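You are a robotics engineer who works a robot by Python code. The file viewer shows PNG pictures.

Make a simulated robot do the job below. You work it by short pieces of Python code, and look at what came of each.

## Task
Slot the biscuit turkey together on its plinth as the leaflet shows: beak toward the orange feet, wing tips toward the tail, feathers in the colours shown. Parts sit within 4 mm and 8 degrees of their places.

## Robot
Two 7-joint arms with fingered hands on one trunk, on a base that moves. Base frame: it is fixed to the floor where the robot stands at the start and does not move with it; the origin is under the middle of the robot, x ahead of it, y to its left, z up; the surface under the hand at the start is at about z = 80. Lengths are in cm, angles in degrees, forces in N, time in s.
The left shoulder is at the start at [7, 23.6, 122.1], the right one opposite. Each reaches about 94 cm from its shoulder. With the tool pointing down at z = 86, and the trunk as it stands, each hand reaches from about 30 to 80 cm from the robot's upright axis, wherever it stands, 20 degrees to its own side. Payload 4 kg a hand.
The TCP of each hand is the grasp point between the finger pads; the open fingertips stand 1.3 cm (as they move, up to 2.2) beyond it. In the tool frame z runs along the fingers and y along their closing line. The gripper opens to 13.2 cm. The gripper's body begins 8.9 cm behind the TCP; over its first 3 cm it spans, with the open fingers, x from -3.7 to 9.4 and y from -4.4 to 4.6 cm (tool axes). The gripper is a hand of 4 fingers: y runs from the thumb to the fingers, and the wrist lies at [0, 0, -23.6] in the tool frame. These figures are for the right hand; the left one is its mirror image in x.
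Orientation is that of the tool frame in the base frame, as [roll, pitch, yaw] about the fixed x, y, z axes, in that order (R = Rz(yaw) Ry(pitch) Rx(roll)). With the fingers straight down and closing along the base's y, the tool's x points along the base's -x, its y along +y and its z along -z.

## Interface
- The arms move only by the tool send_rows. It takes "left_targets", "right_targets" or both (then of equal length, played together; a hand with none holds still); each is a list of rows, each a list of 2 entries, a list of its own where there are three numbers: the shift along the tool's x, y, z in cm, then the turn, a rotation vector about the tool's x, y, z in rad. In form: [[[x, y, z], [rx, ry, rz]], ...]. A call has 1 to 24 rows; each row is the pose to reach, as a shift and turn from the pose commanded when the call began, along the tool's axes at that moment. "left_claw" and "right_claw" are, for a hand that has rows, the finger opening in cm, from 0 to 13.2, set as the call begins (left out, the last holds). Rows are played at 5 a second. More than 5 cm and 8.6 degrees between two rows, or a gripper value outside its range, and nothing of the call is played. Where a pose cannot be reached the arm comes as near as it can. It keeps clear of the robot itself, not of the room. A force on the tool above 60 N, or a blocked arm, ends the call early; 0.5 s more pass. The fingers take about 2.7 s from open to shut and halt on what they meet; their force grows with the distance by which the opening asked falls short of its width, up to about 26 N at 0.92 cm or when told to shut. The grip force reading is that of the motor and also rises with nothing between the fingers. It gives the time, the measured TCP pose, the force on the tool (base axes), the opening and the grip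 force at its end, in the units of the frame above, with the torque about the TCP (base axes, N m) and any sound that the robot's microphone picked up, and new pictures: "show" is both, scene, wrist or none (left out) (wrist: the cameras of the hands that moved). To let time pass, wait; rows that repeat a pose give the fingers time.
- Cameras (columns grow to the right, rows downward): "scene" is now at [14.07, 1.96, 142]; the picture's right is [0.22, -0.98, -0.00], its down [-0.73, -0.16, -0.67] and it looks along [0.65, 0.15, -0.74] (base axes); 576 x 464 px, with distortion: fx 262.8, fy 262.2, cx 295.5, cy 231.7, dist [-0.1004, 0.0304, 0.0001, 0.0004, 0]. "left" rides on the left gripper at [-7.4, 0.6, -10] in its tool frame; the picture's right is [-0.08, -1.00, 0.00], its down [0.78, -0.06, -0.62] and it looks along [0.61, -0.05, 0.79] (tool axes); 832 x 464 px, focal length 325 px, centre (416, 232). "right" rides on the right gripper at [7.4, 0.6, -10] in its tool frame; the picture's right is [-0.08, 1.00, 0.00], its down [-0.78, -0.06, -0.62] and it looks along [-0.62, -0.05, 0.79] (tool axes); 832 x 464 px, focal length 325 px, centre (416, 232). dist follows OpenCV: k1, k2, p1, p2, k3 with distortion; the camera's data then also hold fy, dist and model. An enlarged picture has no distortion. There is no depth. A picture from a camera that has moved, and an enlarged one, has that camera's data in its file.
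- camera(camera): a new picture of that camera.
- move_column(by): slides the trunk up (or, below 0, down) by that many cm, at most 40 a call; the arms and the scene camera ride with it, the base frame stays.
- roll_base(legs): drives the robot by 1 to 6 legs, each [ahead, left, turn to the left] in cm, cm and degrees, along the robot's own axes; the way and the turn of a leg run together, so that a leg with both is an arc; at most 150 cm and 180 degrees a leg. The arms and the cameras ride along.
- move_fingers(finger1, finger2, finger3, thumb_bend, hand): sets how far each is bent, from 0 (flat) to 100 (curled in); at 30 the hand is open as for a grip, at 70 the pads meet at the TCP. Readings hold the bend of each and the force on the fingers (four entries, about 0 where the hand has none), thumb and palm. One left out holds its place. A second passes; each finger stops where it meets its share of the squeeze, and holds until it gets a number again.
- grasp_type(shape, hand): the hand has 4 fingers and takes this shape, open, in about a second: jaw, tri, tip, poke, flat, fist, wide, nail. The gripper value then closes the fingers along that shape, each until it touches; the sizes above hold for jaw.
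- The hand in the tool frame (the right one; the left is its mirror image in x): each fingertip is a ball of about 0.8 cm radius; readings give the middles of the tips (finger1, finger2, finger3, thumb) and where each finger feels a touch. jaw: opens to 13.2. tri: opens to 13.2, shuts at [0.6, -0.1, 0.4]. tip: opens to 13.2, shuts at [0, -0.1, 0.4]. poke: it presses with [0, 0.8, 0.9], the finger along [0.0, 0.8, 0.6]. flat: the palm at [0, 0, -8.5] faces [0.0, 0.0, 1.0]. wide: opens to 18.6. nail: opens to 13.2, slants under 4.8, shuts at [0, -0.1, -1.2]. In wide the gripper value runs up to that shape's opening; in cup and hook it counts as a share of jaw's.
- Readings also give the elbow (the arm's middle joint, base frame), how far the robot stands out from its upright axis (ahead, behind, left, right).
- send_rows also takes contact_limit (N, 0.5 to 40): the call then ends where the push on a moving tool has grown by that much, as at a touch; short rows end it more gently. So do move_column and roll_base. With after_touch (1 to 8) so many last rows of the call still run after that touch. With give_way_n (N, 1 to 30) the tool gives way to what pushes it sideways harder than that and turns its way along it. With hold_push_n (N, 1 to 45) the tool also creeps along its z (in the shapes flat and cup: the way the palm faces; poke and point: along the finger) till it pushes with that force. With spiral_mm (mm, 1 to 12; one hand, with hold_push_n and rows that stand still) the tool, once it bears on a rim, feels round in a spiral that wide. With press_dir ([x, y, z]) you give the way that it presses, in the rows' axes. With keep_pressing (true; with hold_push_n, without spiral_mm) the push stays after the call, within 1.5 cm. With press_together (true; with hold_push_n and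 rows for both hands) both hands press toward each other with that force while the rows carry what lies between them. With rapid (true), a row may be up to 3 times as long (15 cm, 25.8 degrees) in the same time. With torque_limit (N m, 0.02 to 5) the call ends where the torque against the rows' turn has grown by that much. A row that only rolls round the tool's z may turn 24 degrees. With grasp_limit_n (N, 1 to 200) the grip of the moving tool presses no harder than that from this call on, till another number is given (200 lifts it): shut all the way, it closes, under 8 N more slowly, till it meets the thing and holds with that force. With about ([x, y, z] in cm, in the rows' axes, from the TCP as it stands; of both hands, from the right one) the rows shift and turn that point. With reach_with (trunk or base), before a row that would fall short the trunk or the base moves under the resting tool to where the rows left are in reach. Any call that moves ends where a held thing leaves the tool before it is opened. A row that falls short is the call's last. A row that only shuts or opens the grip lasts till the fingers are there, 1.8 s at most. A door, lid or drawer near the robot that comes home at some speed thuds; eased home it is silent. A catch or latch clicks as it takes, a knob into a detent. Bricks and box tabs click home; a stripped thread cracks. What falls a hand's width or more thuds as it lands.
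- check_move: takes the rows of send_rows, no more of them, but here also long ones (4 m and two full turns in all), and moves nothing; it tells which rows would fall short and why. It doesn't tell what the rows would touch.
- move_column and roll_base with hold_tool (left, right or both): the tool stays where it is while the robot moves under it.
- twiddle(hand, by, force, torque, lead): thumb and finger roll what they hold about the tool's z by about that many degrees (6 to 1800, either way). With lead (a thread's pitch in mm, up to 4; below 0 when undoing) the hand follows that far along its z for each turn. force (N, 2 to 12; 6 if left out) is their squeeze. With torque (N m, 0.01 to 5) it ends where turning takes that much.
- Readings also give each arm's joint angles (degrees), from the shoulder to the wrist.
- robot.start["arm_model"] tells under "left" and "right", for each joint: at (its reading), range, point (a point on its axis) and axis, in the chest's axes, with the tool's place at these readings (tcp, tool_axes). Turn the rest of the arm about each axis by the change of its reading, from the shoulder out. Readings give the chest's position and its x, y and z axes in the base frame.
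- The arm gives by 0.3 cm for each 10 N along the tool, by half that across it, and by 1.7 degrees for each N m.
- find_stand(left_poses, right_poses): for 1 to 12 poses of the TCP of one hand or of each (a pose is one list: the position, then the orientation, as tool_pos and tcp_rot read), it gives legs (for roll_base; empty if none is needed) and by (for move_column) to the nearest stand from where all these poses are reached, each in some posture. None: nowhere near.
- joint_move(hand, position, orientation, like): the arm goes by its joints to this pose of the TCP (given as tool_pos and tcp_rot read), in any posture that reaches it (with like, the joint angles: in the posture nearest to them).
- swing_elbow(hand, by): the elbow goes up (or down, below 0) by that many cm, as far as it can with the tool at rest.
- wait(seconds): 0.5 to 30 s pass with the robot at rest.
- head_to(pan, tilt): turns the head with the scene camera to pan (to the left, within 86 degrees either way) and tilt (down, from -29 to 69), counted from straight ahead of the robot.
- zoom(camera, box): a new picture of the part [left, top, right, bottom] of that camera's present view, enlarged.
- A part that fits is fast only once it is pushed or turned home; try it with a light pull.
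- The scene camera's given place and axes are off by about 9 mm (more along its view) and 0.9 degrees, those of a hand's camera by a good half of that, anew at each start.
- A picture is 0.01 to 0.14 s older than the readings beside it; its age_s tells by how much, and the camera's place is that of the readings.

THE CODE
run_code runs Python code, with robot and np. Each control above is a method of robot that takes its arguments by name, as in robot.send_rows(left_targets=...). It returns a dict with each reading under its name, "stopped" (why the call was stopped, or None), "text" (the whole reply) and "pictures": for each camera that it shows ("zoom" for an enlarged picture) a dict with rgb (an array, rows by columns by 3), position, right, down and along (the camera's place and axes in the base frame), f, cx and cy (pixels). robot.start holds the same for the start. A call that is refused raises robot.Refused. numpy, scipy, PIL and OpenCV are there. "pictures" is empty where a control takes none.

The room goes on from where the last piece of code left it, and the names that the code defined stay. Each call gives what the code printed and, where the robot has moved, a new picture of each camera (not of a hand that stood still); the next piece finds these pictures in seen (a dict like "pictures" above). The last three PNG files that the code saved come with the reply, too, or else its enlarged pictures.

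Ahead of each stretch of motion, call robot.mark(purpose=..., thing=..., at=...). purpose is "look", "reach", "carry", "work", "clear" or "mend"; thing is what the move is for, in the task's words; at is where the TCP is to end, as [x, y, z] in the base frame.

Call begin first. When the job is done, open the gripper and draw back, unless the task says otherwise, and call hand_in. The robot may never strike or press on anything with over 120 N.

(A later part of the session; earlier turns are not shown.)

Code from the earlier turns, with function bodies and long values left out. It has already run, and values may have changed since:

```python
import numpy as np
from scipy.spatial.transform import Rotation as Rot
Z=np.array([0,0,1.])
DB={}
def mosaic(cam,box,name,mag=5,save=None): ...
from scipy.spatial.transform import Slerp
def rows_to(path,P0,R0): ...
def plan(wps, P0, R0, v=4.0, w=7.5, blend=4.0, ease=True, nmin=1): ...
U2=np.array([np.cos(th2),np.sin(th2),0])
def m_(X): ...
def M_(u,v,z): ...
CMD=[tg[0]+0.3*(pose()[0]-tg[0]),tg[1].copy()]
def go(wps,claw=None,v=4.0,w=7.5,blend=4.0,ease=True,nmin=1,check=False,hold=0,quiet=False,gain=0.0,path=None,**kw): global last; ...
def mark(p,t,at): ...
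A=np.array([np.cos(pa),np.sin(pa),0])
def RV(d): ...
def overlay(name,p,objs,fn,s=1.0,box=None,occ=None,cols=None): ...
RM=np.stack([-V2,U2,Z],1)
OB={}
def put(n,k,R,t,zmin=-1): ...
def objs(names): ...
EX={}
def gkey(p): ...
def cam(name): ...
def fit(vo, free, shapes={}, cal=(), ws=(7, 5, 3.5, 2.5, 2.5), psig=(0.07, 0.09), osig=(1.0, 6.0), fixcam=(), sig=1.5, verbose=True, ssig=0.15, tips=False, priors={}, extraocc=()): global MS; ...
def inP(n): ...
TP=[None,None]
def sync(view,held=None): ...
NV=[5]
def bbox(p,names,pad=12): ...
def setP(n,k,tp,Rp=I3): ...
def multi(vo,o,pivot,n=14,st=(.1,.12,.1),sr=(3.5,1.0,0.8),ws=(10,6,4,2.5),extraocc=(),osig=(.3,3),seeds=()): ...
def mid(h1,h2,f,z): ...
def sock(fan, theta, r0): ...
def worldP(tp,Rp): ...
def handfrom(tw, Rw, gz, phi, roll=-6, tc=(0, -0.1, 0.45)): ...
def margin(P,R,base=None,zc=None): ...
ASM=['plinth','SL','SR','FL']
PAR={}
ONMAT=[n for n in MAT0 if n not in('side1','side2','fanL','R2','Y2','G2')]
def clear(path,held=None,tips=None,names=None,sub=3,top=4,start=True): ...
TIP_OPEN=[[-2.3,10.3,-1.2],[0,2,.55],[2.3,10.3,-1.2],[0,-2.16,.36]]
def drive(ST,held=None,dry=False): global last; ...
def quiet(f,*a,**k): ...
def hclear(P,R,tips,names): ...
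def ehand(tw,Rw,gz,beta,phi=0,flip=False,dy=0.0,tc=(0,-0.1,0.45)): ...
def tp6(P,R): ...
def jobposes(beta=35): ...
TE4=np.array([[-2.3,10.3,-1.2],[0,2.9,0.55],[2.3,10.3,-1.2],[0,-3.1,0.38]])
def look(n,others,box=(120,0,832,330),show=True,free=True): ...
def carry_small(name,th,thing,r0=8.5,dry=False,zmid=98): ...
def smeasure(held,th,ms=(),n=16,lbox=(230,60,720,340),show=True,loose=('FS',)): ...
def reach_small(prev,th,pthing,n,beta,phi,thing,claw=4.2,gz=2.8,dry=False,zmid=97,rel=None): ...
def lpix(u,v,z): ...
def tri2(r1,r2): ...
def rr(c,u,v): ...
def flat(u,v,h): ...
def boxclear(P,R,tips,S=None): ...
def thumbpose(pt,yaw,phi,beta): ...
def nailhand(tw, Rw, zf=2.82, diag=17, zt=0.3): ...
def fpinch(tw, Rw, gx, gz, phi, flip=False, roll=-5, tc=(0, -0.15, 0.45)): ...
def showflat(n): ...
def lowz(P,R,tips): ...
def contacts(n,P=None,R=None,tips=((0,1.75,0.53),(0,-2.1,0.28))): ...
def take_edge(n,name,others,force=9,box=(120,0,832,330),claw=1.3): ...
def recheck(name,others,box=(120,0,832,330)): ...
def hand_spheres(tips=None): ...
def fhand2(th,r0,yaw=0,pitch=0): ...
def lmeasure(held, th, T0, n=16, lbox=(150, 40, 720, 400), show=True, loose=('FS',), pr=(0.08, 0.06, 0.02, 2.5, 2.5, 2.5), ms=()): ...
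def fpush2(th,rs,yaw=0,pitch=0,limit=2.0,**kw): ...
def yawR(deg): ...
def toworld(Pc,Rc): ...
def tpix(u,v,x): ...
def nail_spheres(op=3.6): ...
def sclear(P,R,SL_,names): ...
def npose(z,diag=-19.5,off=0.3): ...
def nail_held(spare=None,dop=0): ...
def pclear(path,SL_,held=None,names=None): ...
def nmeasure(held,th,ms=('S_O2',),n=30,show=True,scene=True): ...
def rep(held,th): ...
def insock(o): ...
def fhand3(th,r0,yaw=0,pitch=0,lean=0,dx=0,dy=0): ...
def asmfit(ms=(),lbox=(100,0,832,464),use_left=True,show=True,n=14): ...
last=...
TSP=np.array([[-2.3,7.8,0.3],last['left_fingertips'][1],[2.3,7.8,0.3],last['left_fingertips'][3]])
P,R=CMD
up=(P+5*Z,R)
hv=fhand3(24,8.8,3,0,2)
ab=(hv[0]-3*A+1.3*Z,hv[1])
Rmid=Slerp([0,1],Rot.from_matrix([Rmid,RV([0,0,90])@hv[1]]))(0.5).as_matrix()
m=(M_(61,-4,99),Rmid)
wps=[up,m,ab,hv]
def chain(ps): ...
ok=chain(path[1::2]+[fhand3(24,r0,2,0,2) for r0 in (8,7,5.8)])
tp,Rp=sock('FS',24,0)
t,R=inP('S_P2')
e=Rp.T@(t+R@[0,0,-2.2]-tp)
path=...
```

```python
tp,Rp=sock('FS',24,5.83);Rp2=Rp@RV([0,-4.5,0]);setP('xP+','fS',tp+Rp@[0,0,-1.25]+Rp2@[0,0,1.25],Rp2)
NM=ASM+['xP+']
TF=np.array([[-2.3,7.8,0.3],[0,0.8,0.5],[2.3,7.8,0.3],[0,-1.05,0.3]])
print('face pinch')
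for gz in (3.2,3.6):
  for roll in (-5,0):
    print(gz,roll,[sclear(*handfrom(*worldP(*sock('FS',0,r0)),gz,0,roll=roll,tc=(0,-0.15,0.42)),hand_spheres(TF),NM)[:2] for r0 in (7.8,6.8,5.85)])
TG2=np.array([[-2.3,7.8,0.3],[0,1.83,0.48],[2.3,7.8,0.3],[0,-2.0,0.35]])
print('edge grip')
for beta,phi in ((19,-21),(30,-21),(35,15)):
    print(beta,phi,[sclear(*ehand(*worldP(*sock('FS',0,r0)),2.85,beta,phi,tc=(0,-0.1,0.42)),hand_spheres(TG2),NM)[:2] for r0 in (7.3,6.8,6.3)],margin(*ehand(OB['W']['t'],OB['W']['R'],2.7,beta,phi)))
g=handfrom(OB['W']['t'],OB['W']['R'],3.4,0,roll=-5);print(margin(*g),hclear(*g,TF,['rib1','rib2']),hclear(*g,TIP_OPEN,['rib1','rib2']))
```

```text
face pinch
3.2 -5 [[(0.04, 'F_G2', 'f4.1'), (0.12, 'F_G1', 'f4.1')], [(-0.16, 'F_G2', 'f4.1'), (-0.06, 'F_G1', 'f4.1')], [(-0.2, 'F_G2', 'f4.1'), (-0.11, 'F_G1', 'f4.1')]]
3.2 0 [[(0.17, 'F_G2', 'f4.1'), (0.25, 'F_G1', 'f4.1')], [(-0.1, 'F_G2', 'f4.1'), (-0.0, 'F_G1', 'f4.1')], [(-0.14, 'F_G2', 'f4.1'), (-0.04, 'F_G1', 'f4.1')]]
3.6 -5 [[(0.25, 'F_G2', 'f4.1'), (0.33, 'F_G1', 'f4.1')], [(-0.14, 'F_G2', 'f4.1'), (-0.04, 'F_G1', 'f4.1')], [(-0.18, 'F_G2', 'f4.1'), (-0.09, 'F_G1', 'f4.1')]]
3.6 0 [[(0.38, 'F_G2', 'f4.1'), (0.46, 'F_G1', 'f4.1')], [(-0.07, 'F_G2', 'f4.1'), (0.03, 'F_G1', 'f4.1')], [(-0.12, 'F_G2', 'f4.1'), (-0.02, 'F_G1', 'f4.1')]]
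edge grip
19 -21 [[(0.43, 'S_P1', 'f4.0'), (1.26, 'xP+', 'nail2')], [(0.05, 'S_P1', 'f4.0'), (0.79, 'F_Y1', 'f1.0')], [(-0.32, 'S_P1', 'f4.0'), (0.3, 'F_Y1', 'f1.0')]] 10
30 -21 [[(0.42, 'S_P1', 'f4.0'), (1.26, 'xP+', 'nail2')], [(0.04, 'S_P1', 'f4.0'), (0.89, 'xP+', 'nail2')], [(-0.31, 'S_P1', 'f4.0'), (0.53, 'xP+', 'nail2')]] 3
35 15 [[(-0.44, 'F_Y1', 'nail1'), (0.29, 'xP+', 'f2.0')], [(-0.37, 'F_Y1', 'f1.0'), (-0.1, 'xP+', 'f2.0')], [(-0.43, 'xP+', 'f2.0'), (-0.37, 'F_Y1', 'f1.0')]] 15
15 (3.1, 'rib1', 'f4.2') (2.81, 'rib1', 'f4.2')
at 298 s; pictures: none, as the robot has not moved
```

```python
P,R=CMD;ax=OB['S_P2']['R'][:,2]
BE,PH=20,-21
g=ehand(OB['W']['t'],OB['W']['R'],2.72,BE,PH,tc=(0,-0.12,0.41),dy=-0.03);pre=(g[0]+2.8*Z,g[1]);ab=(g[0]+6.5*Z,g[1])
b=(P-4*A+1.8*ax,R);wps=[b,mid(b,ab,0.5,97),ab,pre];path=plan(wps,*CMD,4,7.5,2.5)
TE3=np.array([[-2.3,10.3,-1.2],[0,2.25,0.55],[2.3,10.3,-1.2],[0,-2.45,0.38]])
print(sclear(P,R,hand_spheres(TE3),ASM));d=clear(path[1:],tips=TE4,start=False,names=ASM+ONMAT+['xP+']);print(sclear(*path[0],hand_spheres(TE3),ASM+['xP+']))
print(hclear(*g,TE4,['rib1','rib2']),boxclear(*g,TE4))
ok=chain(path+[g]);print(ok)
if d>0.5 and ok.startswith('every'):
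    mark('clear','purple feather',b[0]);r=go([b],path=[tuple(CMD)]+path[:2],claw=2.9)
    ASM.append('S_P2');PAR['S_P2']=('FS',24)
    for k in ('R','t'): OB['S_P2'][k]=OB['xP+'][k].copy()
    mark('reach','white feather',g[0]);r=go(wps,path=path[2:],claw=4.2)
    ln=look('W',['rib1','rib2'],box=(200,0,832,330))
```

```text
[(0.2, 'S_O1', 'nail2'), (1.18, 'FL', 'nail4'), (1.28, 'FS', 'nail4'), (1.58, 'F_G1', 'f4.0')]
clear: ['W 0.98 f4.0@13.0', 'xP+ 3.19 nail2@0.0', 'S_O1 3.53 nail2@0.0', 'FS 3.92 nail4@0.0']
[(0.44, 'xP+', 'f2.0'), (0.92, 'S_O1', 'nail2'), (1.93, 'FS', 'nail4'), (2.47, 'FL', 'nail4')]
(6.7, 'rib1', 'f4.0') (1.99, 'nail4', -8)
every row is in reach
t 300.8 stop None P [61.5  48.78 97.53] uv [74.26 25.45 97.53] rot [179.2, 17.9, -168.5] F [-0.2, 0.6, 0.0] T [-0.02, -0.02, 0.03] w 2.79 gf 0.0 ff [0.0, 0.0, 0.0, 0.0, 0.0, 0.0] 
 q [97.1, 65.8, -125.4, 80.1, -45.1, 0.5, -159.0] chest z 140.17 ["left joints allow a turn about the tool's z of: [20.0, -350.0]"]
 M [73.52 27.52 97.53]  err [-0.14 -0.85  0.  ] [ 0.06  0.08 -0.19]
t 304.5 stop None P [50.14  8.52 89.08] uv [50.11 -8.71 89.08] rot [157.4, 18.8, -168.7] F [-1.1, 0.7, -0.2] T [-0.02, -0.01, 0.02] w 4.04 gf 0.0 ff [0.0, 0.1, 0.1, 0.0, 0.0, 0.0] 
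 q [88.0, -1.3, -136.9, 104.3, -73.3, -21.7, -62.0] chest z 140.29 ["left joints allow a turn about the tool's z of: [110.0, -240.0]"]
 M [50.33 -7.3  89.08]  err [ 0.33 -0.13 -0.16] [-0.5   0.18 -0.38]
cam l98 [ 0.02  0.1  -0.02  0.25  0.11  0.05] [319, 318, 318, 318, 317]
vision tool - CMD [ 0.38  0.03 -0.23] [0.42 0.22 0.55]  - reading [ 0.03  0.05 -0.06] [ 0.1   0.13 -0.  ]
tips in part [[-2.85, 0.34, 6.28], [2.86, 0.37, 4.26]]
W [50.19 -7.13 83.32] [ 0.12  0.19 -0.02]
at 304 s; pictures: scene, left, a.png
```

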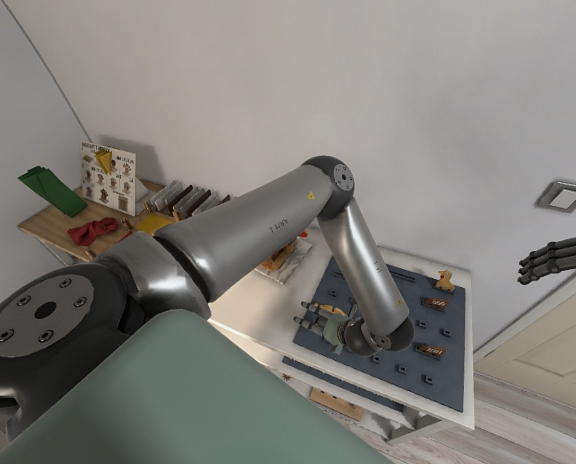

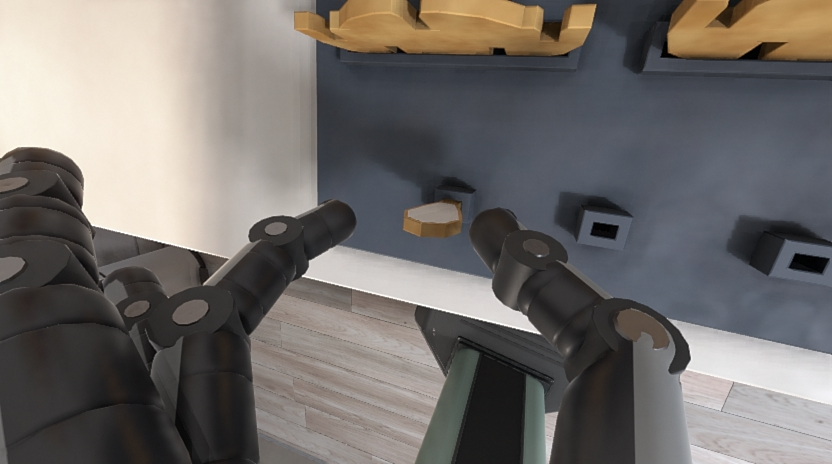

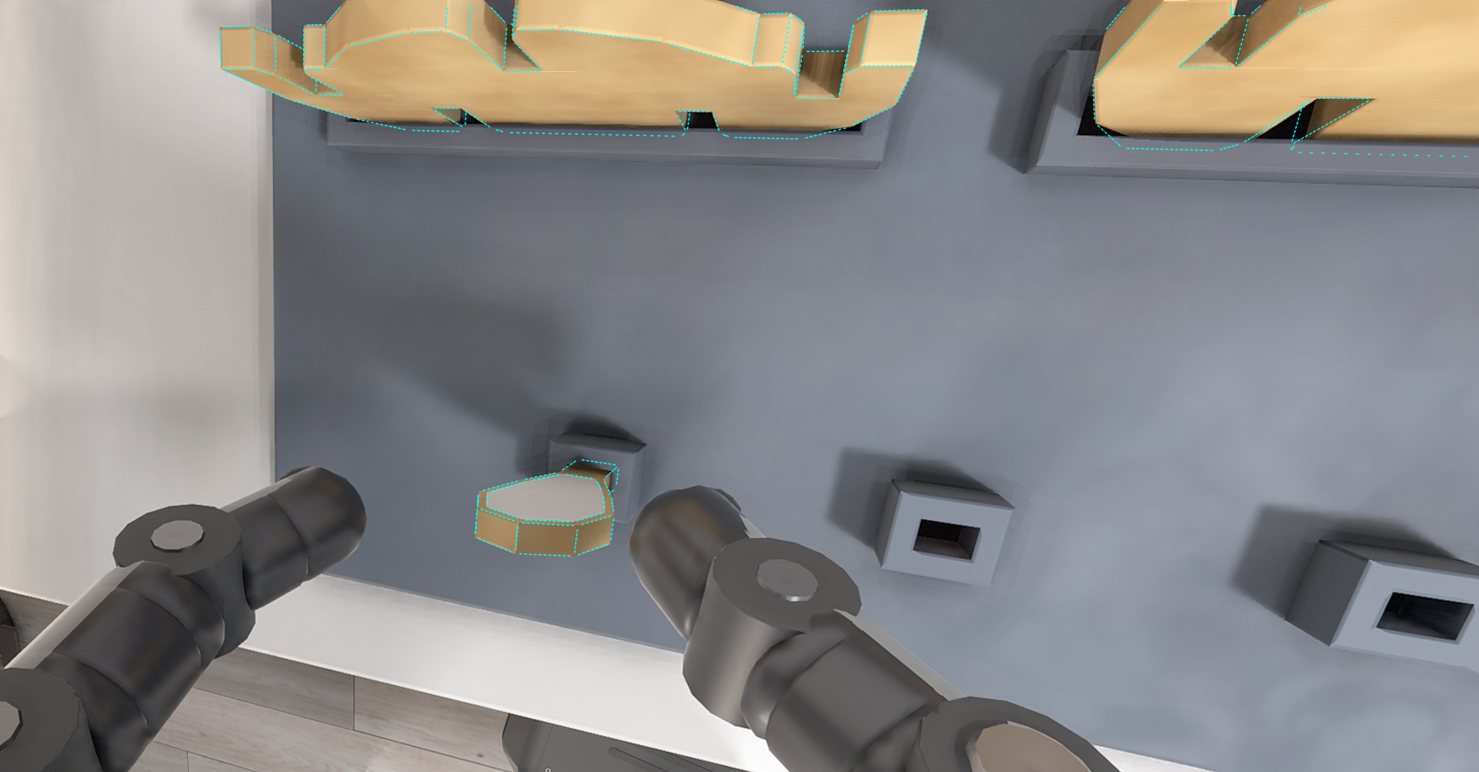

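```python
g=ehand(OB['W']['t'],OB['W']['R'],2.72,BE,-20,tc=(0,-0.12,0.41),dy=-0.04)
r=go([g],claw=3.5,v=1.2)
ln=look('W',['rib1','rib2'],box=(200,0,832,330),free=False,show=False);contacts('W',tips=((0,1.83,0.48),(0,-2.0,0.35)))
```

```text
t 305.7 stop None P [49.7   8.46 86.49] uv [49.67 -8.62 86.49] rot [159.0, 19.0, -169.4] F [-0.8, -1.1, 0.6] T [0.01, 0.01, 0.02] w 3.26 gf 0.0 ff [0.1, 0.0, 0.0, 0.0, 0.0, 0.0] 
 q [85.1, -1.2, -138.8, 102.6, -70.3, -25.4, -63.5] chest z 140.29 ["left joints allow a turn about the tool's z of: [110.0, -240.0]"]
 M [49.89 -7.23 86.49]  err [-0.11 -0.06  0.05] [ 0.42 -0.18  0.05]
cam l99 [-0.07  0.02  0.01  0.24 -0.01  0.01] [144, 144, 143, 143, 143]
vision tool - CMD [-0.09 -0.06  0.05] [-0.13 -0.12 -0.16]  - reading [-0.01  0.03  0.  ] [0.19 0.09 0.08]
tips in part [[-2.47, -0.13, 3.59], [2.42, -0.15, 1.99]]
W [50.19 -7.13 83.32] [ 0.12  0.19 -0.02]
closed tips [[-1.82, -0.12, 3.37], [1.82, -0.17, 2.18]] contact heights (corner at 2.82) [3.12 2.35] slant 18.0
at 306 s; pictures: scene, left, z.png
```

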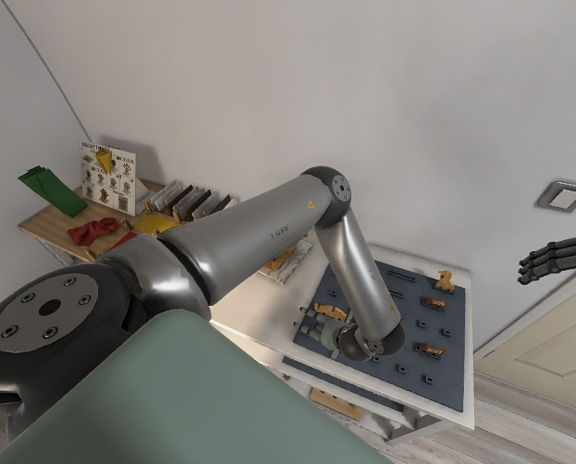

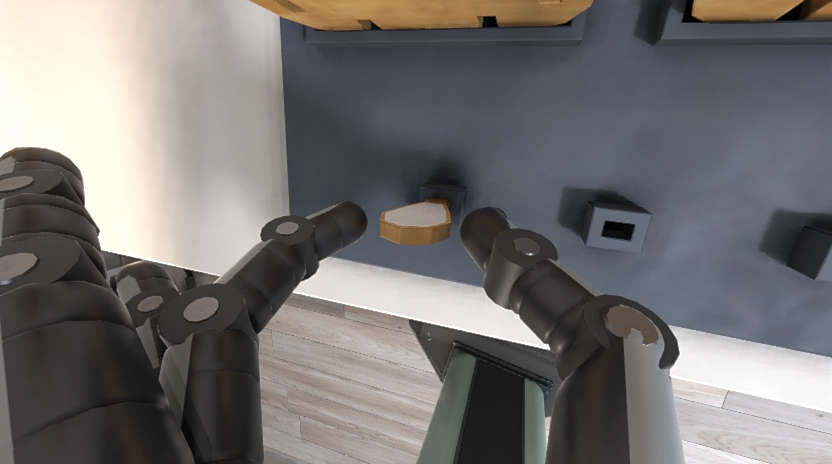

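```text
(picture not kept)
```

```python
CMD[0]=CMD[0];P,R=CMD
r=go([],path=[(P+0.08*U2,R)],claw=1.3,grasp_limit_n=9,quiet=True);print(r['left_gripper_width'],r['left_finger forces'],r['left_fingertips'],r['left_touch'],r['left_contact_force'])
name='S_W';NV[0]+=1;ln='l%d'%NV[0];put(name,'fS',OB['W']['R'],OB['W']['t']);mosaic('left',[200,0,832,330],ln,2.6);EX[gkey(DB[ln])]=EX[gkey(DB['l99'])].copy()
fit({ln:['rib1','rib2']},[],ws=(5,3.5,2.5),psig=(.03,.03),verbose=False,extraocc=[name]);sync(ln,name)
multi({ln:[name]},name,[0,0,2.8],n=20,sr=(2.5,2.5,2.5),st=(.08,.05,.03),osig=(.1,4));sync(ln,name);ONMAT.remove('W')
contacts(name,tips=np.array(r['left_fingertips'])[[1,3]])
b=bbox(cam(ln),[name],90);overlay(ln,cam(ln),objs([name]),'a.png',2,b)
```

```text
2.15 [0.1, 8.6, 0.0, 0.0, 8.5, 0.0] [[-2.26, 9.3, -0.36], [0.01, 1.75, 0.48], [2.27, 9.24, -0.34], [0.03, -2.13, 0.37]] [None, [0.04, 1.23, 0.52], None, [0.05, -1.27, 0.4]] [-0.6, 0.1, -0.3]
vision tool - CMD [-0.02 -0.11 -0.01] [-0.25 -0.06  0.01]  - reading [ 0.06  0.01 -0.04] [-0.06  0.04 -0.01]
in tool [ 0.79 -0.91  2.93] up [-0.32  0.34 -0.89] x [-0.12 -0.94 -0.31]
multi S_W [(96, np.float64(0.0)), (95, np.float64(0.0)), (95, np.float64(0.0)), (95, np.float64(0.01)), (95, np.float64(0.01)), (94, np.float64(0.01))]
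vision tool - CMD [0. 0. 0.] [0. 0. 0.]  - reading [ 0.06  0.01 -0.04] [-0.06  0.04 -0.01]
in tool [ 0.76 -0.99  2.72] up [-0.33  0.34 -0.88] x [-0.11 -0.94 -0.32]
closed tips [[-1.78, -0.08, 3.15], [1.9, -0.12, 1.94]] contact heights (corner at 2.82) [2.9 2.1] slant 18.2
at 307 s; pictures: scene, left, a.png
```

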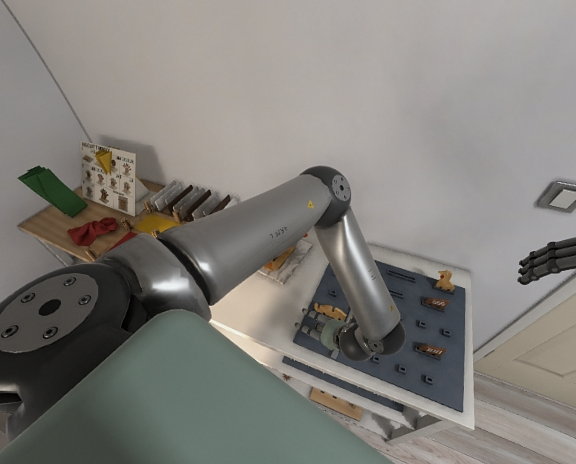

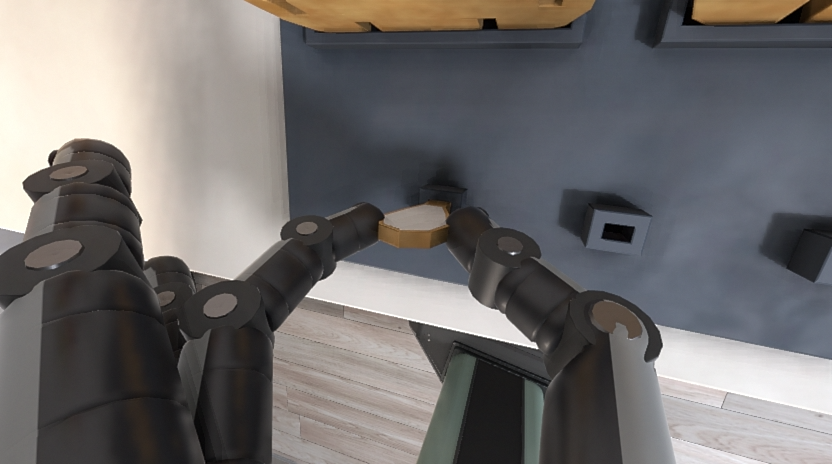

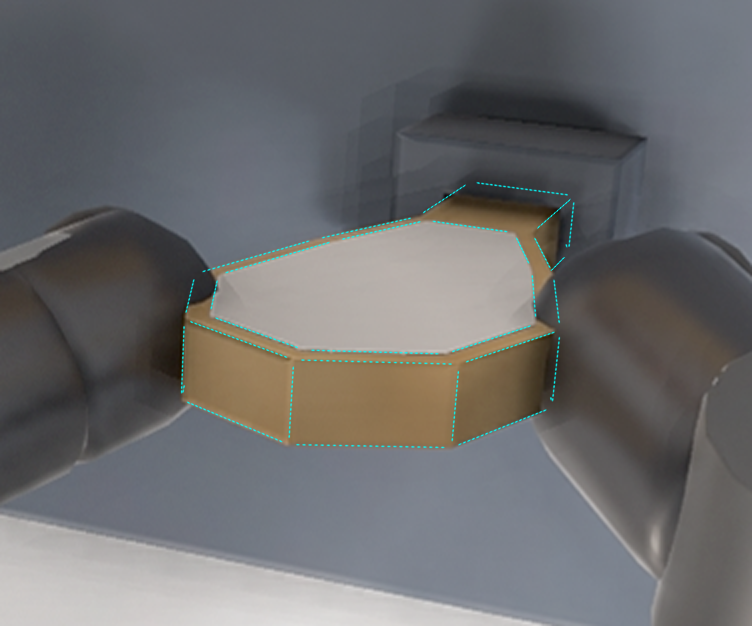

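```python
import inspect
print(last['left_fingertips'],last['left_joints'] if 'left_joints' in last else [k for k in last.keys()])
print(m_(CMD[0]),TP[0],np.degrees(Rot.from_matrix(TP[1]).as_rotvec()))
print(ASM,ONMAT)
tips=np.array(last['left_fingertips'])
for yaw in (-6,-3,0,3,6):
  for lean in (-4,0):
    print('yaw',yaw,'lean',lean)
    for r0 in (8.8,7.9,6.4):
        clear([fhand3(0,r0,yaw,0,lean)],None,tips=tips,start=False,names=ASM,top=3) if False else clear([fhand3(0,r0,yaw,0,lean)]*2,None,tips=tips,start=False,names=ASM,top=3)
```

```text
[[-2.26, 9.3, -0.36], [0.01, 1.75, 0.48], [2.27, 9.24, -0.34], [0.03, -2.13, 0.37]] ['stopped', 'text', 't', 'left_tool_pos', 'left_tcp_rot', 'left_contact_force', 'left_ft_torque', 'left_gripper_width', 'left_grip_force', 'left_shape', 'left_bend', 'left_finger forces', 'left_fingertips', 'left_touch', 'left_joint angles', 'left_elbow', 'right_tool_pos', 'right_tcp_rot', 'right_contact_force', 'right_ft_torque', 'right_gripper_width', 'right_grip_force', 'right_shape', 'right_bend', 'right_finger forces', 'right_fingertips', 'right_joint angles', 'right_elbow', "left joints allow a turn about the tool's z of", 'trunk travel left (down, up)', 'robot x, y, heading', 'stands out', 'chest position', 'chest axes', 'head pan, tilt', 'pictures']
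[49.92 -7.3  86.48] [ 0.76 -0.99  2.72] [ 119.6  -126.78  -43.26]
['plinth', 'SL', 'SR', 'FL', 'F_R2', 'F_Y2', 'F_G2', 'F_G1', 'F_R1', 'F_Y1', 'FS', 'S_O1', 'S_O2', 'S_P1', 'S_P2'] ['rib1', 'rib2', 'wing1', 'wing2', 'head']
yaw -6 lean -4
clear: ['F_G1 1.39 nail2@0.3', 'S_P1 1.55 f4.0@0.3', 'F_G2 1.76 f4.0@0.0']
clear: ['S_P1 0.87 f4.0@0.3', 'S_P2 1.21 nail2@0.3', 'F_G1 1.40 nail2@0.3']
clear: ['S_P1 -0.08 f4.0@0.3', 'S_P2 0.17 nail2@0.3', 'F_Y1 0.69 f1.0@0.0']
yaw -6 lean 0
clear: ['S_P1 1.30 f4.0@0.3', 'F_G1 1.41 nail2@0.3', 'F_G2 1.77 f4.0@0.0']
clear: ['S_P1 0.62 f4.0@0.3', 'F_G1 1.41 nail2@0.3', 'S_P2 1.49 nail2@0.3']
clear: ['S_P1 -0.33 f4.0@0.3', 'S_P2 0.46 nail2@0.3', 'F_Y1 1.17 f1.0@0.0']
yaw -3 lean -4
clear: ['F_G1 1.49 nail2@0.3', 'S_P1 1.53 f4.0@0.3', 'F_G2 1.66 f4.0@0.0']
clear: ['S_P1 0.85 f4.0@0.3', 'S_P2 1.21 nail2@0.3', 'F_G1 1.50 nail2@0.3']
clear: ['S_P1 -0.14 f4.0@0.3', 'S_P2 0.17 nail2@0.3', 'F_Y1 0.71 f1.0@0.0']
yaw -3 lean 0
clear: ['S_P1 1.28 f4.0@0.3', 'F_G1 1.50 nail2@0.3', 'F_G2 1.67 f4.0@0.0']
clear: ['S_P1 0.60 f4.0@0.3', 'S_P2 1.49 nail2@0.3', 'F_G1 1.51 nail2@0.3']
clear: ['S_P1 -0.41 f4.0@0.3', 'S_P2 0.46 nail2@0.3', 'F_Y1 1.20 f1.0@0.0']
yaw 0 lean -4
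clear: ['S_P1 1.53 f4.0@0.3', 'F_G2 1.57 f4.0@0.0', 'F_G1 1.59 nail2@0.3']
clear: ['S_P1 0.84 f4.0@0.3', 'S_P2 1.22 nail2@0.3', 'F_G2 1.58 f4.0@0.0']
clear: ['S_P1 -0.18 f4.0@0.3', 'S_P2 0.18 nail2@0.3', 'F_Y1 0.82 f1.0@0.0']
yaw 0 lean 0
clear: ['S_P1 1.27 f4.0@0.3', 'F_G2 1.57 f4.0@0.0', 'F_G1 1.59 nail2@0.3']
clear: ['S_P1 0.59 f4.0@0.3', 'S_P2 1.49 nail2@0.3', 'F_G2 1.59 f4.0@0.0']
clear: ['S_P1 -0.47 f4.0@0.3', 'S_P2 0.46 nail2@0.3', 'F_Y1 1.29 f1.0@0.0']
yaw 3 lean -4
clear: ['F_G2 1.48 f4.0@0.0', 'S_P1 1.52 f4.0@0.3', 'F_G1 1.69 nail2@0.3']
clear: ['S_P1 0.84 f4.0@0.3', 'S_P2 1.22 nail2@0.3', 'F_G2 1.49 f4.0@0.0']
clear: ['S_P1 -0.21 f4.0@0.3', 'S_P2 0.19 nail2@0.3', 'F_Y1 1.03 f1.0@0.0']
yaw 3 lean 0
clear: ['S_P1 1.27 f4.0@0.3', 'F_G2 1.47 f4.0@0.0', 'F_G1 1.69 nail2@0.3']
clear: ['S_P1 0.59 f4.0@0.3', 'F_G2 1.49 f4.0@0.0', 'S_P2 1.50 nail2@0.3']
clear: ['S_P1 -0.51 f4.0@0.3', 'S_P2 0.47 nail2@0.3', 'FL 1.27 nail4@0.3']
yaw 6 lean -4
clear: ['F_G2 1.38 f4.0@0.0', 'S_P1 1.53 f4.0@0.3', 'F_G1 1.80 nail2@0.3']
clear: ['S_P1 0.85 f4.0@0.3', 'S_P2 1.24 nail2@0.3', 'F_G2 1.40 f4.0@0.0']
clear: ['S_P1 -0.22 f4.0@0.3', 'S_P2 0.22 nail2@0.3', 'FL 1.23 nail4@0.3']
yaw 6 lean 0
clear: ['S_P1 1.27 f4.0@0.3', 'F_G2 1.37 f4.0@0.0', 'F_G1 1.79 nail2@0.3']
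clear: ['S_P1 0.59 f4.0@0.3', 'F_G2 1.39 f4.0@0.0', 'S_P2 1.51 nail2@0.3']
clear: ['S_P1 -0.54 f4.0@0.3', 'S_P2 0.50 nail2@0.3', 'FL 1.18 nail4@0.3']
at 307 s; pictures: none, as the robot has not moved
```

```python
P,R=CMD;up=(P+5.0*Z,R);hv=fhand3(0,8.6,0,0,-4);ab=fhand3(0,9.6,0,0,-4);ab=(ab[0]-3*A,ab[1])
print(m_(up[0]),m_(ab[0]),m_(hv[0]),np.degrees(Rot.from_matrix(R.T@hv[1]).magnitude()))
wps=[up,mid(up,ab,0.5,97),ab,hv];path=plan(wps,*CMD,4.0,7.5,2.5);print(len(path))
clear(path,'S_W',tips=tips,top=6)
print(chain(path[:24]))
print(chain(wps+[fhand3(0,6.4,0,0,-4)]))
```

```text
[49.92 -7.3  91.48] [ 74.14  24.52 100.1 ] [77.12 24.16 99.1 ] 8.668045628021208
14
clear: ['FS 0.82 held@14.0', 'S_P1 1.37 f4.0@14.0', 'F_G2 1.57 f4.0@14.0', 'F_G1 1.59 nail2@14.0', 'S_P2 1.69 held@14.0', 'FL 1.74 held@14.0']
every row is in reach
every row is in reach
at 307 s; pictures: scene
```

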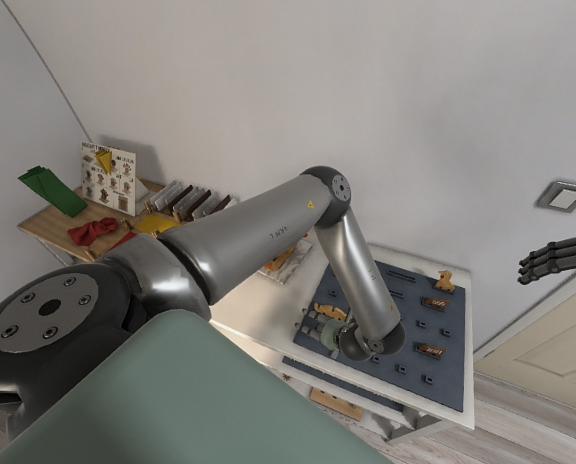

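```python
mark('carry','white small feather',hv[0]);r=go(wps,blend=2.5)
print(r['left_gripper_width'],r['left_finger forces'],r['left_fingertips'])
ln,sn=smeasure('S_W',0,ms=['S_P2'])
```

```text
t 311.0 stop None P [66.06 46.9  99.19] uv [77.93 22.16 99.19] rot [163.3, 19.4, -175.2] F [0.1, 0.0, 0.5] T [-0.02, -0.03, -0.01] w 2.14 gf 8.7 ff [0.0, 8.2, 0.1, 0.0, 8.3, 0.1] 
 q [97.1, 55.6, -125.4, 81.4, -50.8, -15.2, -153.5] chest z 140.31 ["left joints allow a turn about the tool's z of: [20.0, -350.0]"]
 M [77.28 24.33 99.19]  err [0.16 0.17 0.09] [-0.23  0.25 -0.14]
2.14 [0.0, 8.2, 0.1, 0.0, 8.3, 0.1] [[-2.33, 8.02, 0.28], [0.01, 1.75, 0.48], [2.32, 8.16, 0.12], [0.0, -2.03, 0.39]]
cam l101 [ 0.07  0.12 -0.16  0.1  -0.05 -0.19] [1199, 1116, 1071, 958, 564]
multi S_P2 [(107, np.float64(0.0)), (107, np.float64(0.0)), (106, np.float64(0.02)), (106, np.float64(0.03)), (104, np.float64(0.02)), (95, np.float64(0.03))]
FS [ 1.46 -0.05  5.17] [-0.05  0.   -0.69]
S_P2 in socket [-0.07 -0.03  5.8 ] [-0.06 -5.64  0.31]
multi S_W [(130, np.float64(0.0)), (130, np.float64(0.0)), (130, np.float64(0.0)), (130, np.float64(0.0)), (130, np.float64(0.01)), (102, np.float64(0.03))]
vision tool - CMD [ 0.05  0.17 -0.09] [0.21 0.15 0.01]  - reading [-0.05 -0.04 -0.18] [ 0.08 -0.06 -0.26]
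in tool [ 0.77 -1.    2.75] up [-0.33  0.33 -0.88] x [-0.11 -0.94 -0.31]
stem tip [-0.13  0.06  6.28] origin [-0.26  0.06  8.47] rot [-0.  -3.6  0. ]
at 311 s; pictures: scene, left, a.png
```

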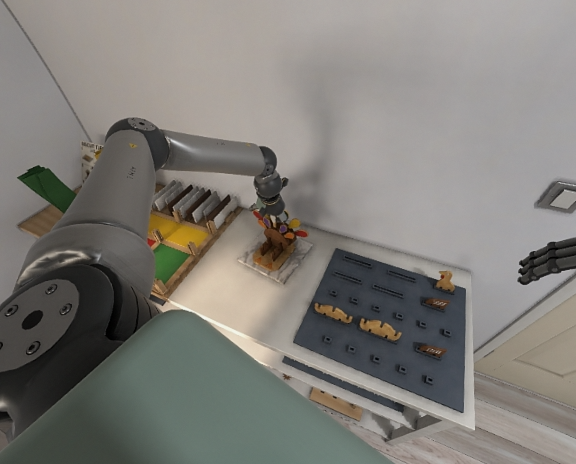

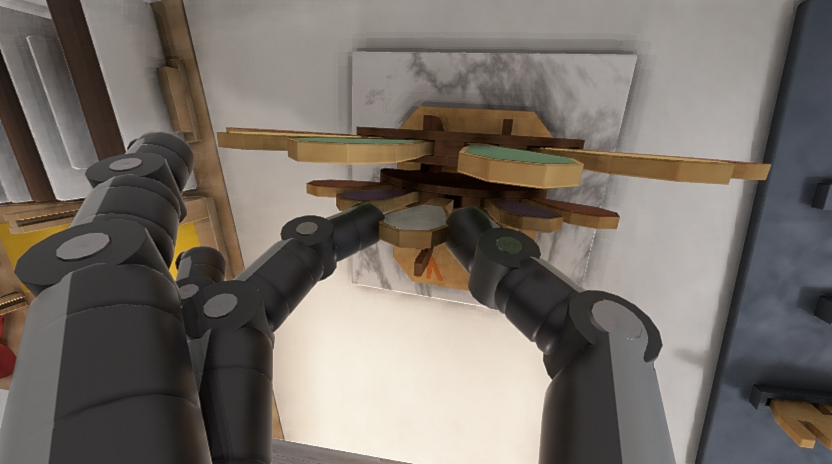

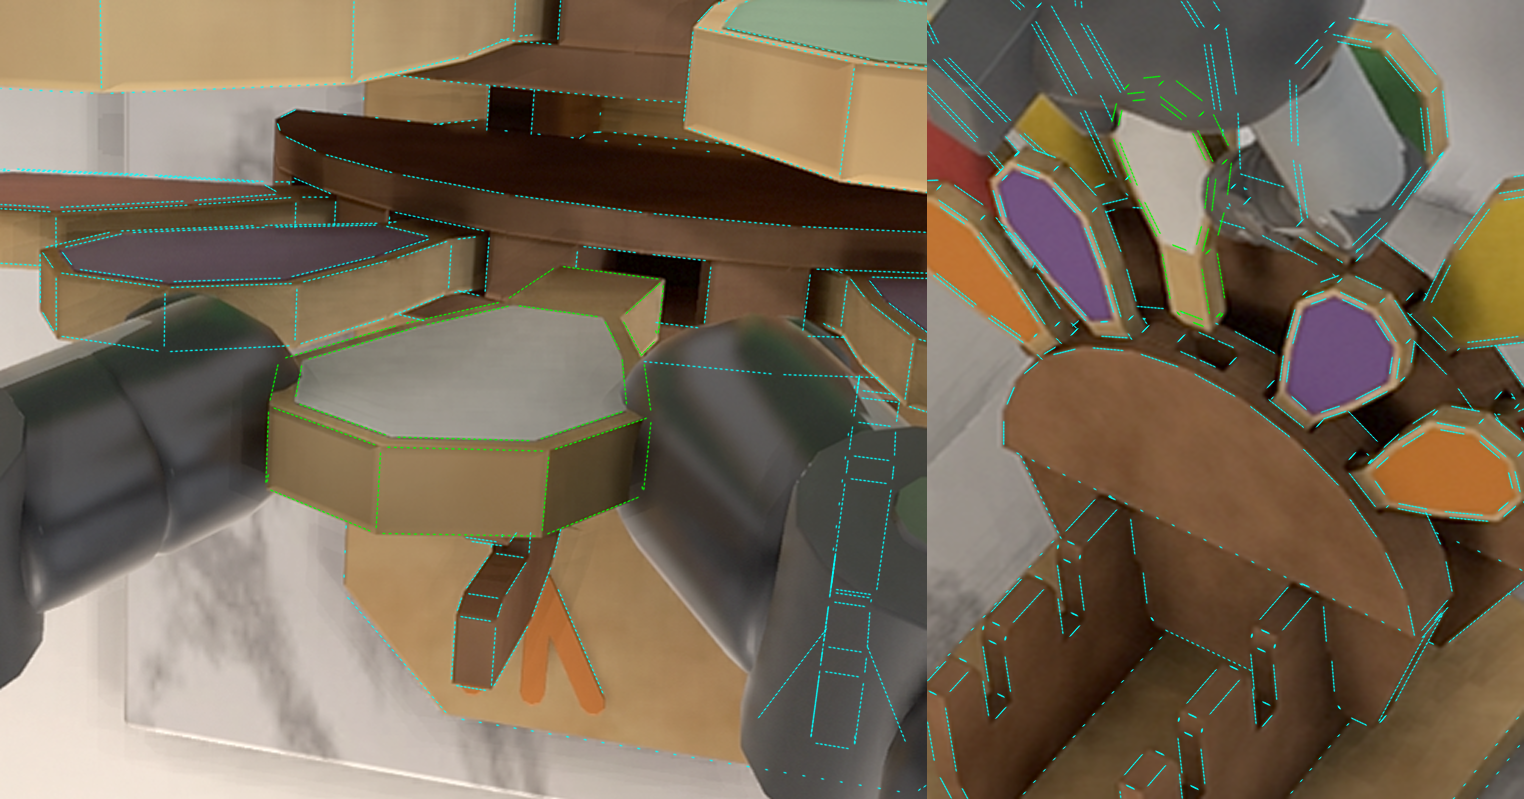

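```python
h=fhand3(0,7.85,0,0,-4)
print(m_(h[0]-CMD[0]))
mark('carry','white small feather',fhand3(0,6.4,0,0,-4)[0])
r=go([h],v=0.6,contact_limit=1.8)
ln,sn=smeasure('S_W',0)
```

```text
[-0.08 -0.13 -0.63]
t 312.5 stop None P [66.01 46.47 98.54] uv [77.74 21.77 98.54] rot [163.9, 19.7, -175.1] F [-0.6, 0.4, -0.5] T [-0.01, -0.02, 0.04] w 2.14 gf 9.1 ff [0.0, 8.3, 0.1, 0.0, 8.3, 0.0] 
 q [96.5, 55.7, -125.3, 81.5, -50.0, -15.3, -153.4] chest z 140.31 ["left joints allow a turn about the tool's z of: [20.0, -350.0]"]
 M [77.1  23.93 98.54]  err [-0.05 -0.24  0.16] [ 0.15 -0.1  -0.29]
cam l102 [ 0.05  0.05 -0.18  0.09 -0.41 -0.15] [902, 230, 8, -64, -113]
FS [ 1.48 -0.05  5.16] [-0.01 -0.18 -0.73]
multi S_W [(132, np.float64(0.0)), (132, np.float64(0.01)), (132, np.float64(0.0)), (132, np.float64(0.01)), (132, np.float64(0.0)), (131, np.float64(0.01))]
vision tool - CMD [-0.05 -0.1   0.12] [ 0.01 -0.33  0.03]  - reading [-0.08  0.15 -0.04] [ 0.22 -0.14 -0.16]
in tool [ 0.77 -1.    2.76] up [-0.33  0.33 -0.88] x [-0.11 -0.94 -0.31]
stem tip [ 0.14 -0.03  5.78] origin [-0.02 -0.04  7.98] rot [ 0.2 -4.1  0.1]
at 313 s; pictures: scene, left, a.png
```

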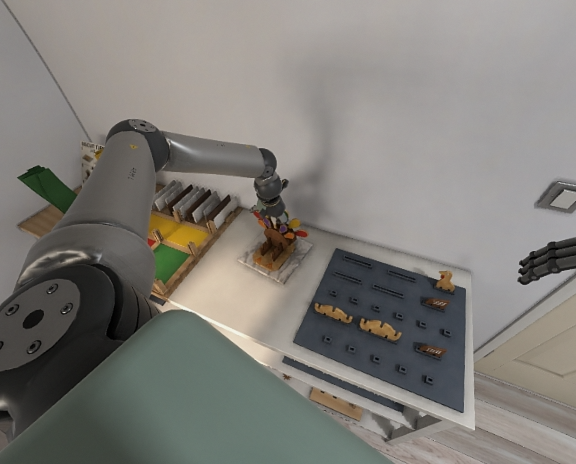

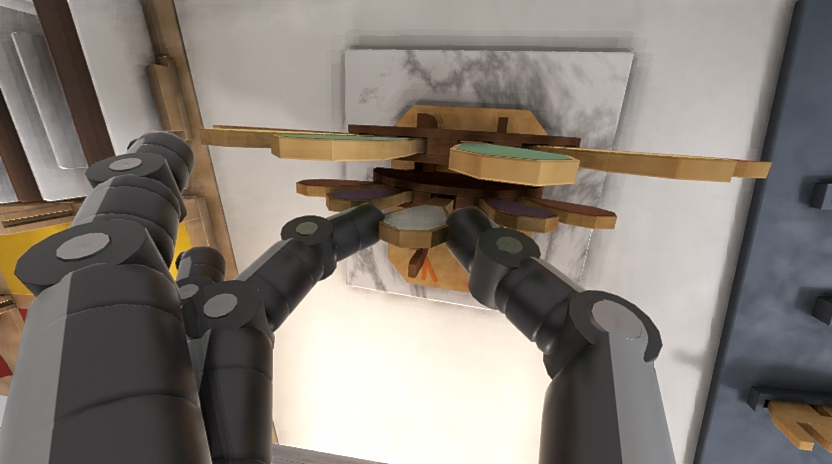

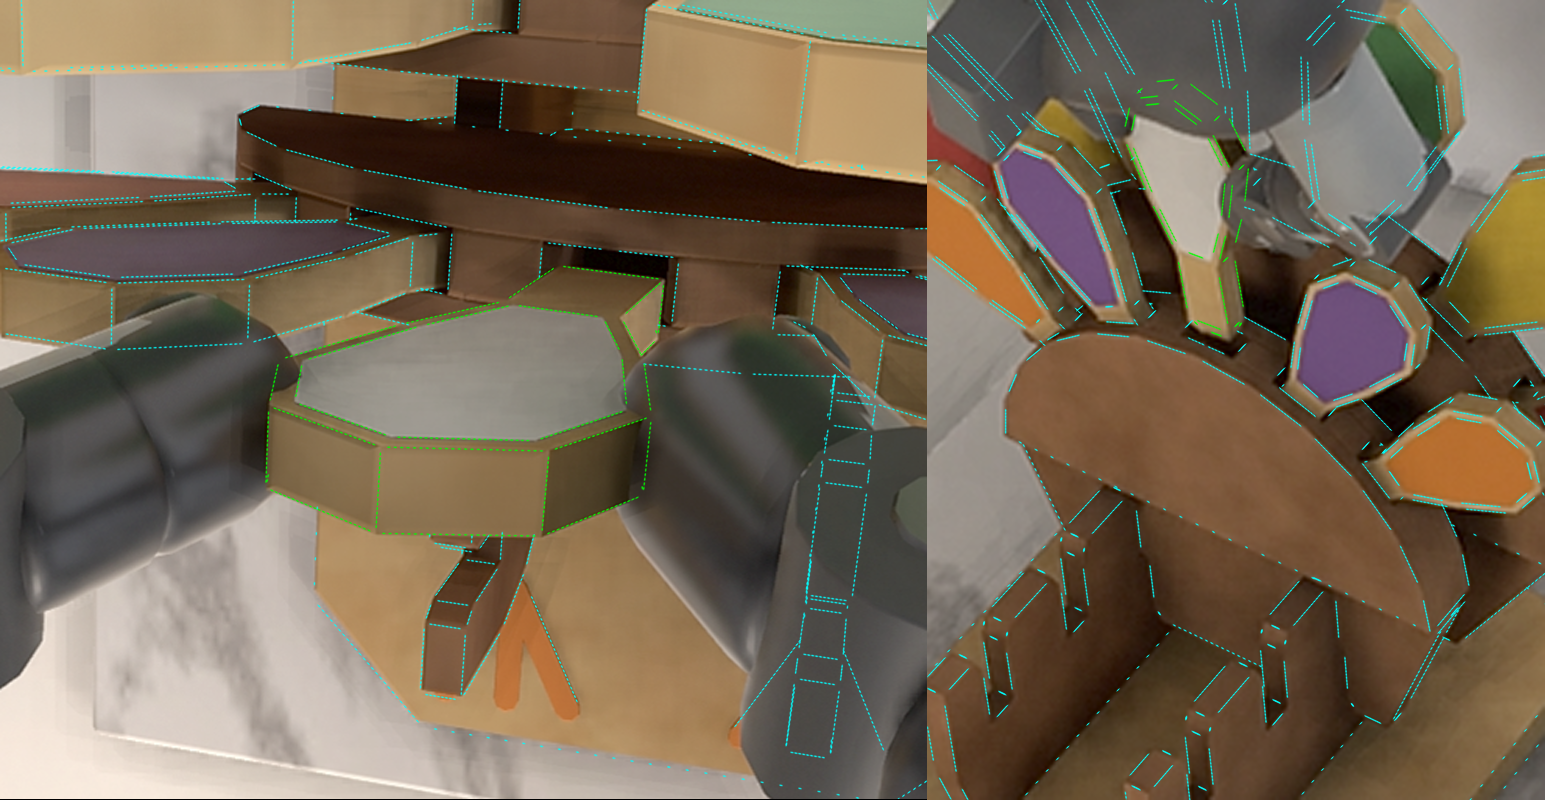

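```python
path=[fhand3(0,r0,0,0,-4,dx=-0.03) for r0 in (7.85,7.65,7.45,7.2,6.95,6.7,6.5)]
print([np.round(m_(p[0]-CMD[0]),2).tolist() for p in path])
r=go([path[-1]],path=path,contact_limit=1.8)
ln,sn=smeasure('S_W',0)
```

```text
[[0.06, 0.11, -0.13], [0.06, 0.11, -0.33], [0.06, 0.11, -0.53], [0.06, 0.11, -0.78], [0.07, 0.11, -1.03], [0.07, 0.11, -1.28], [0.07, 0.11, -1.48]]
t 314.4 stop None P [66.05 46.71 97.08] uv [77.85 21.98 97.08] rot [163.9, 19.7, -175.1] F [-0.3, 0.2, -1.6] T [-0.02, 0.0, 0.01] w 2.14 gf 9.1 ff [0.1, 8.3, 0.1, 0.1, 8.5, 0.0] 
 q [94.6, 55.0, -125.5, 80.0, -48.1, -15.2, -153.7] chest z 140.31 ["left joints allow a turn about the tool's z of: [20.0, -360.0]"]
 M [77.21 24.15 97.08]  err [ 0.07 -0.05  0.06] [ 0.21  0.08 -0.32]
cam l103 [-0.02  0.07 -0.11  0.16 -0.22 -0.19] [1085, 1068, 1068, 1059, 1030]
FS [ 1.46 -0.04  5.17] [ 0.02 -0.04 -0.65]
multi S_W [(114, np.float64(0.0)), (114, np.float64(0.0)), (114, np.float64(0.01)), (114, np.float64(0.0)), (113, np.float64(0.0)), (111, np.float64(0.01))]
vision tool - CMD [0.02 0.03 0.05] [-0.1  -0.07  0.1 ]  - reading [-0.07  0.06 -0.01] [ 0.2  -0.03 -0.13]
in tool [ 0.78 -0.99  2.74] up [-0.33  0.33 -0.88] x [-0.11 -0.94 -0.31]
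stem tip [0.01 0.01 4.35] origin [-0.15  0.01  6.55] rot [-0.1 -4.1  0. ]
at 315 s; pictures: scene, left, a.png
```

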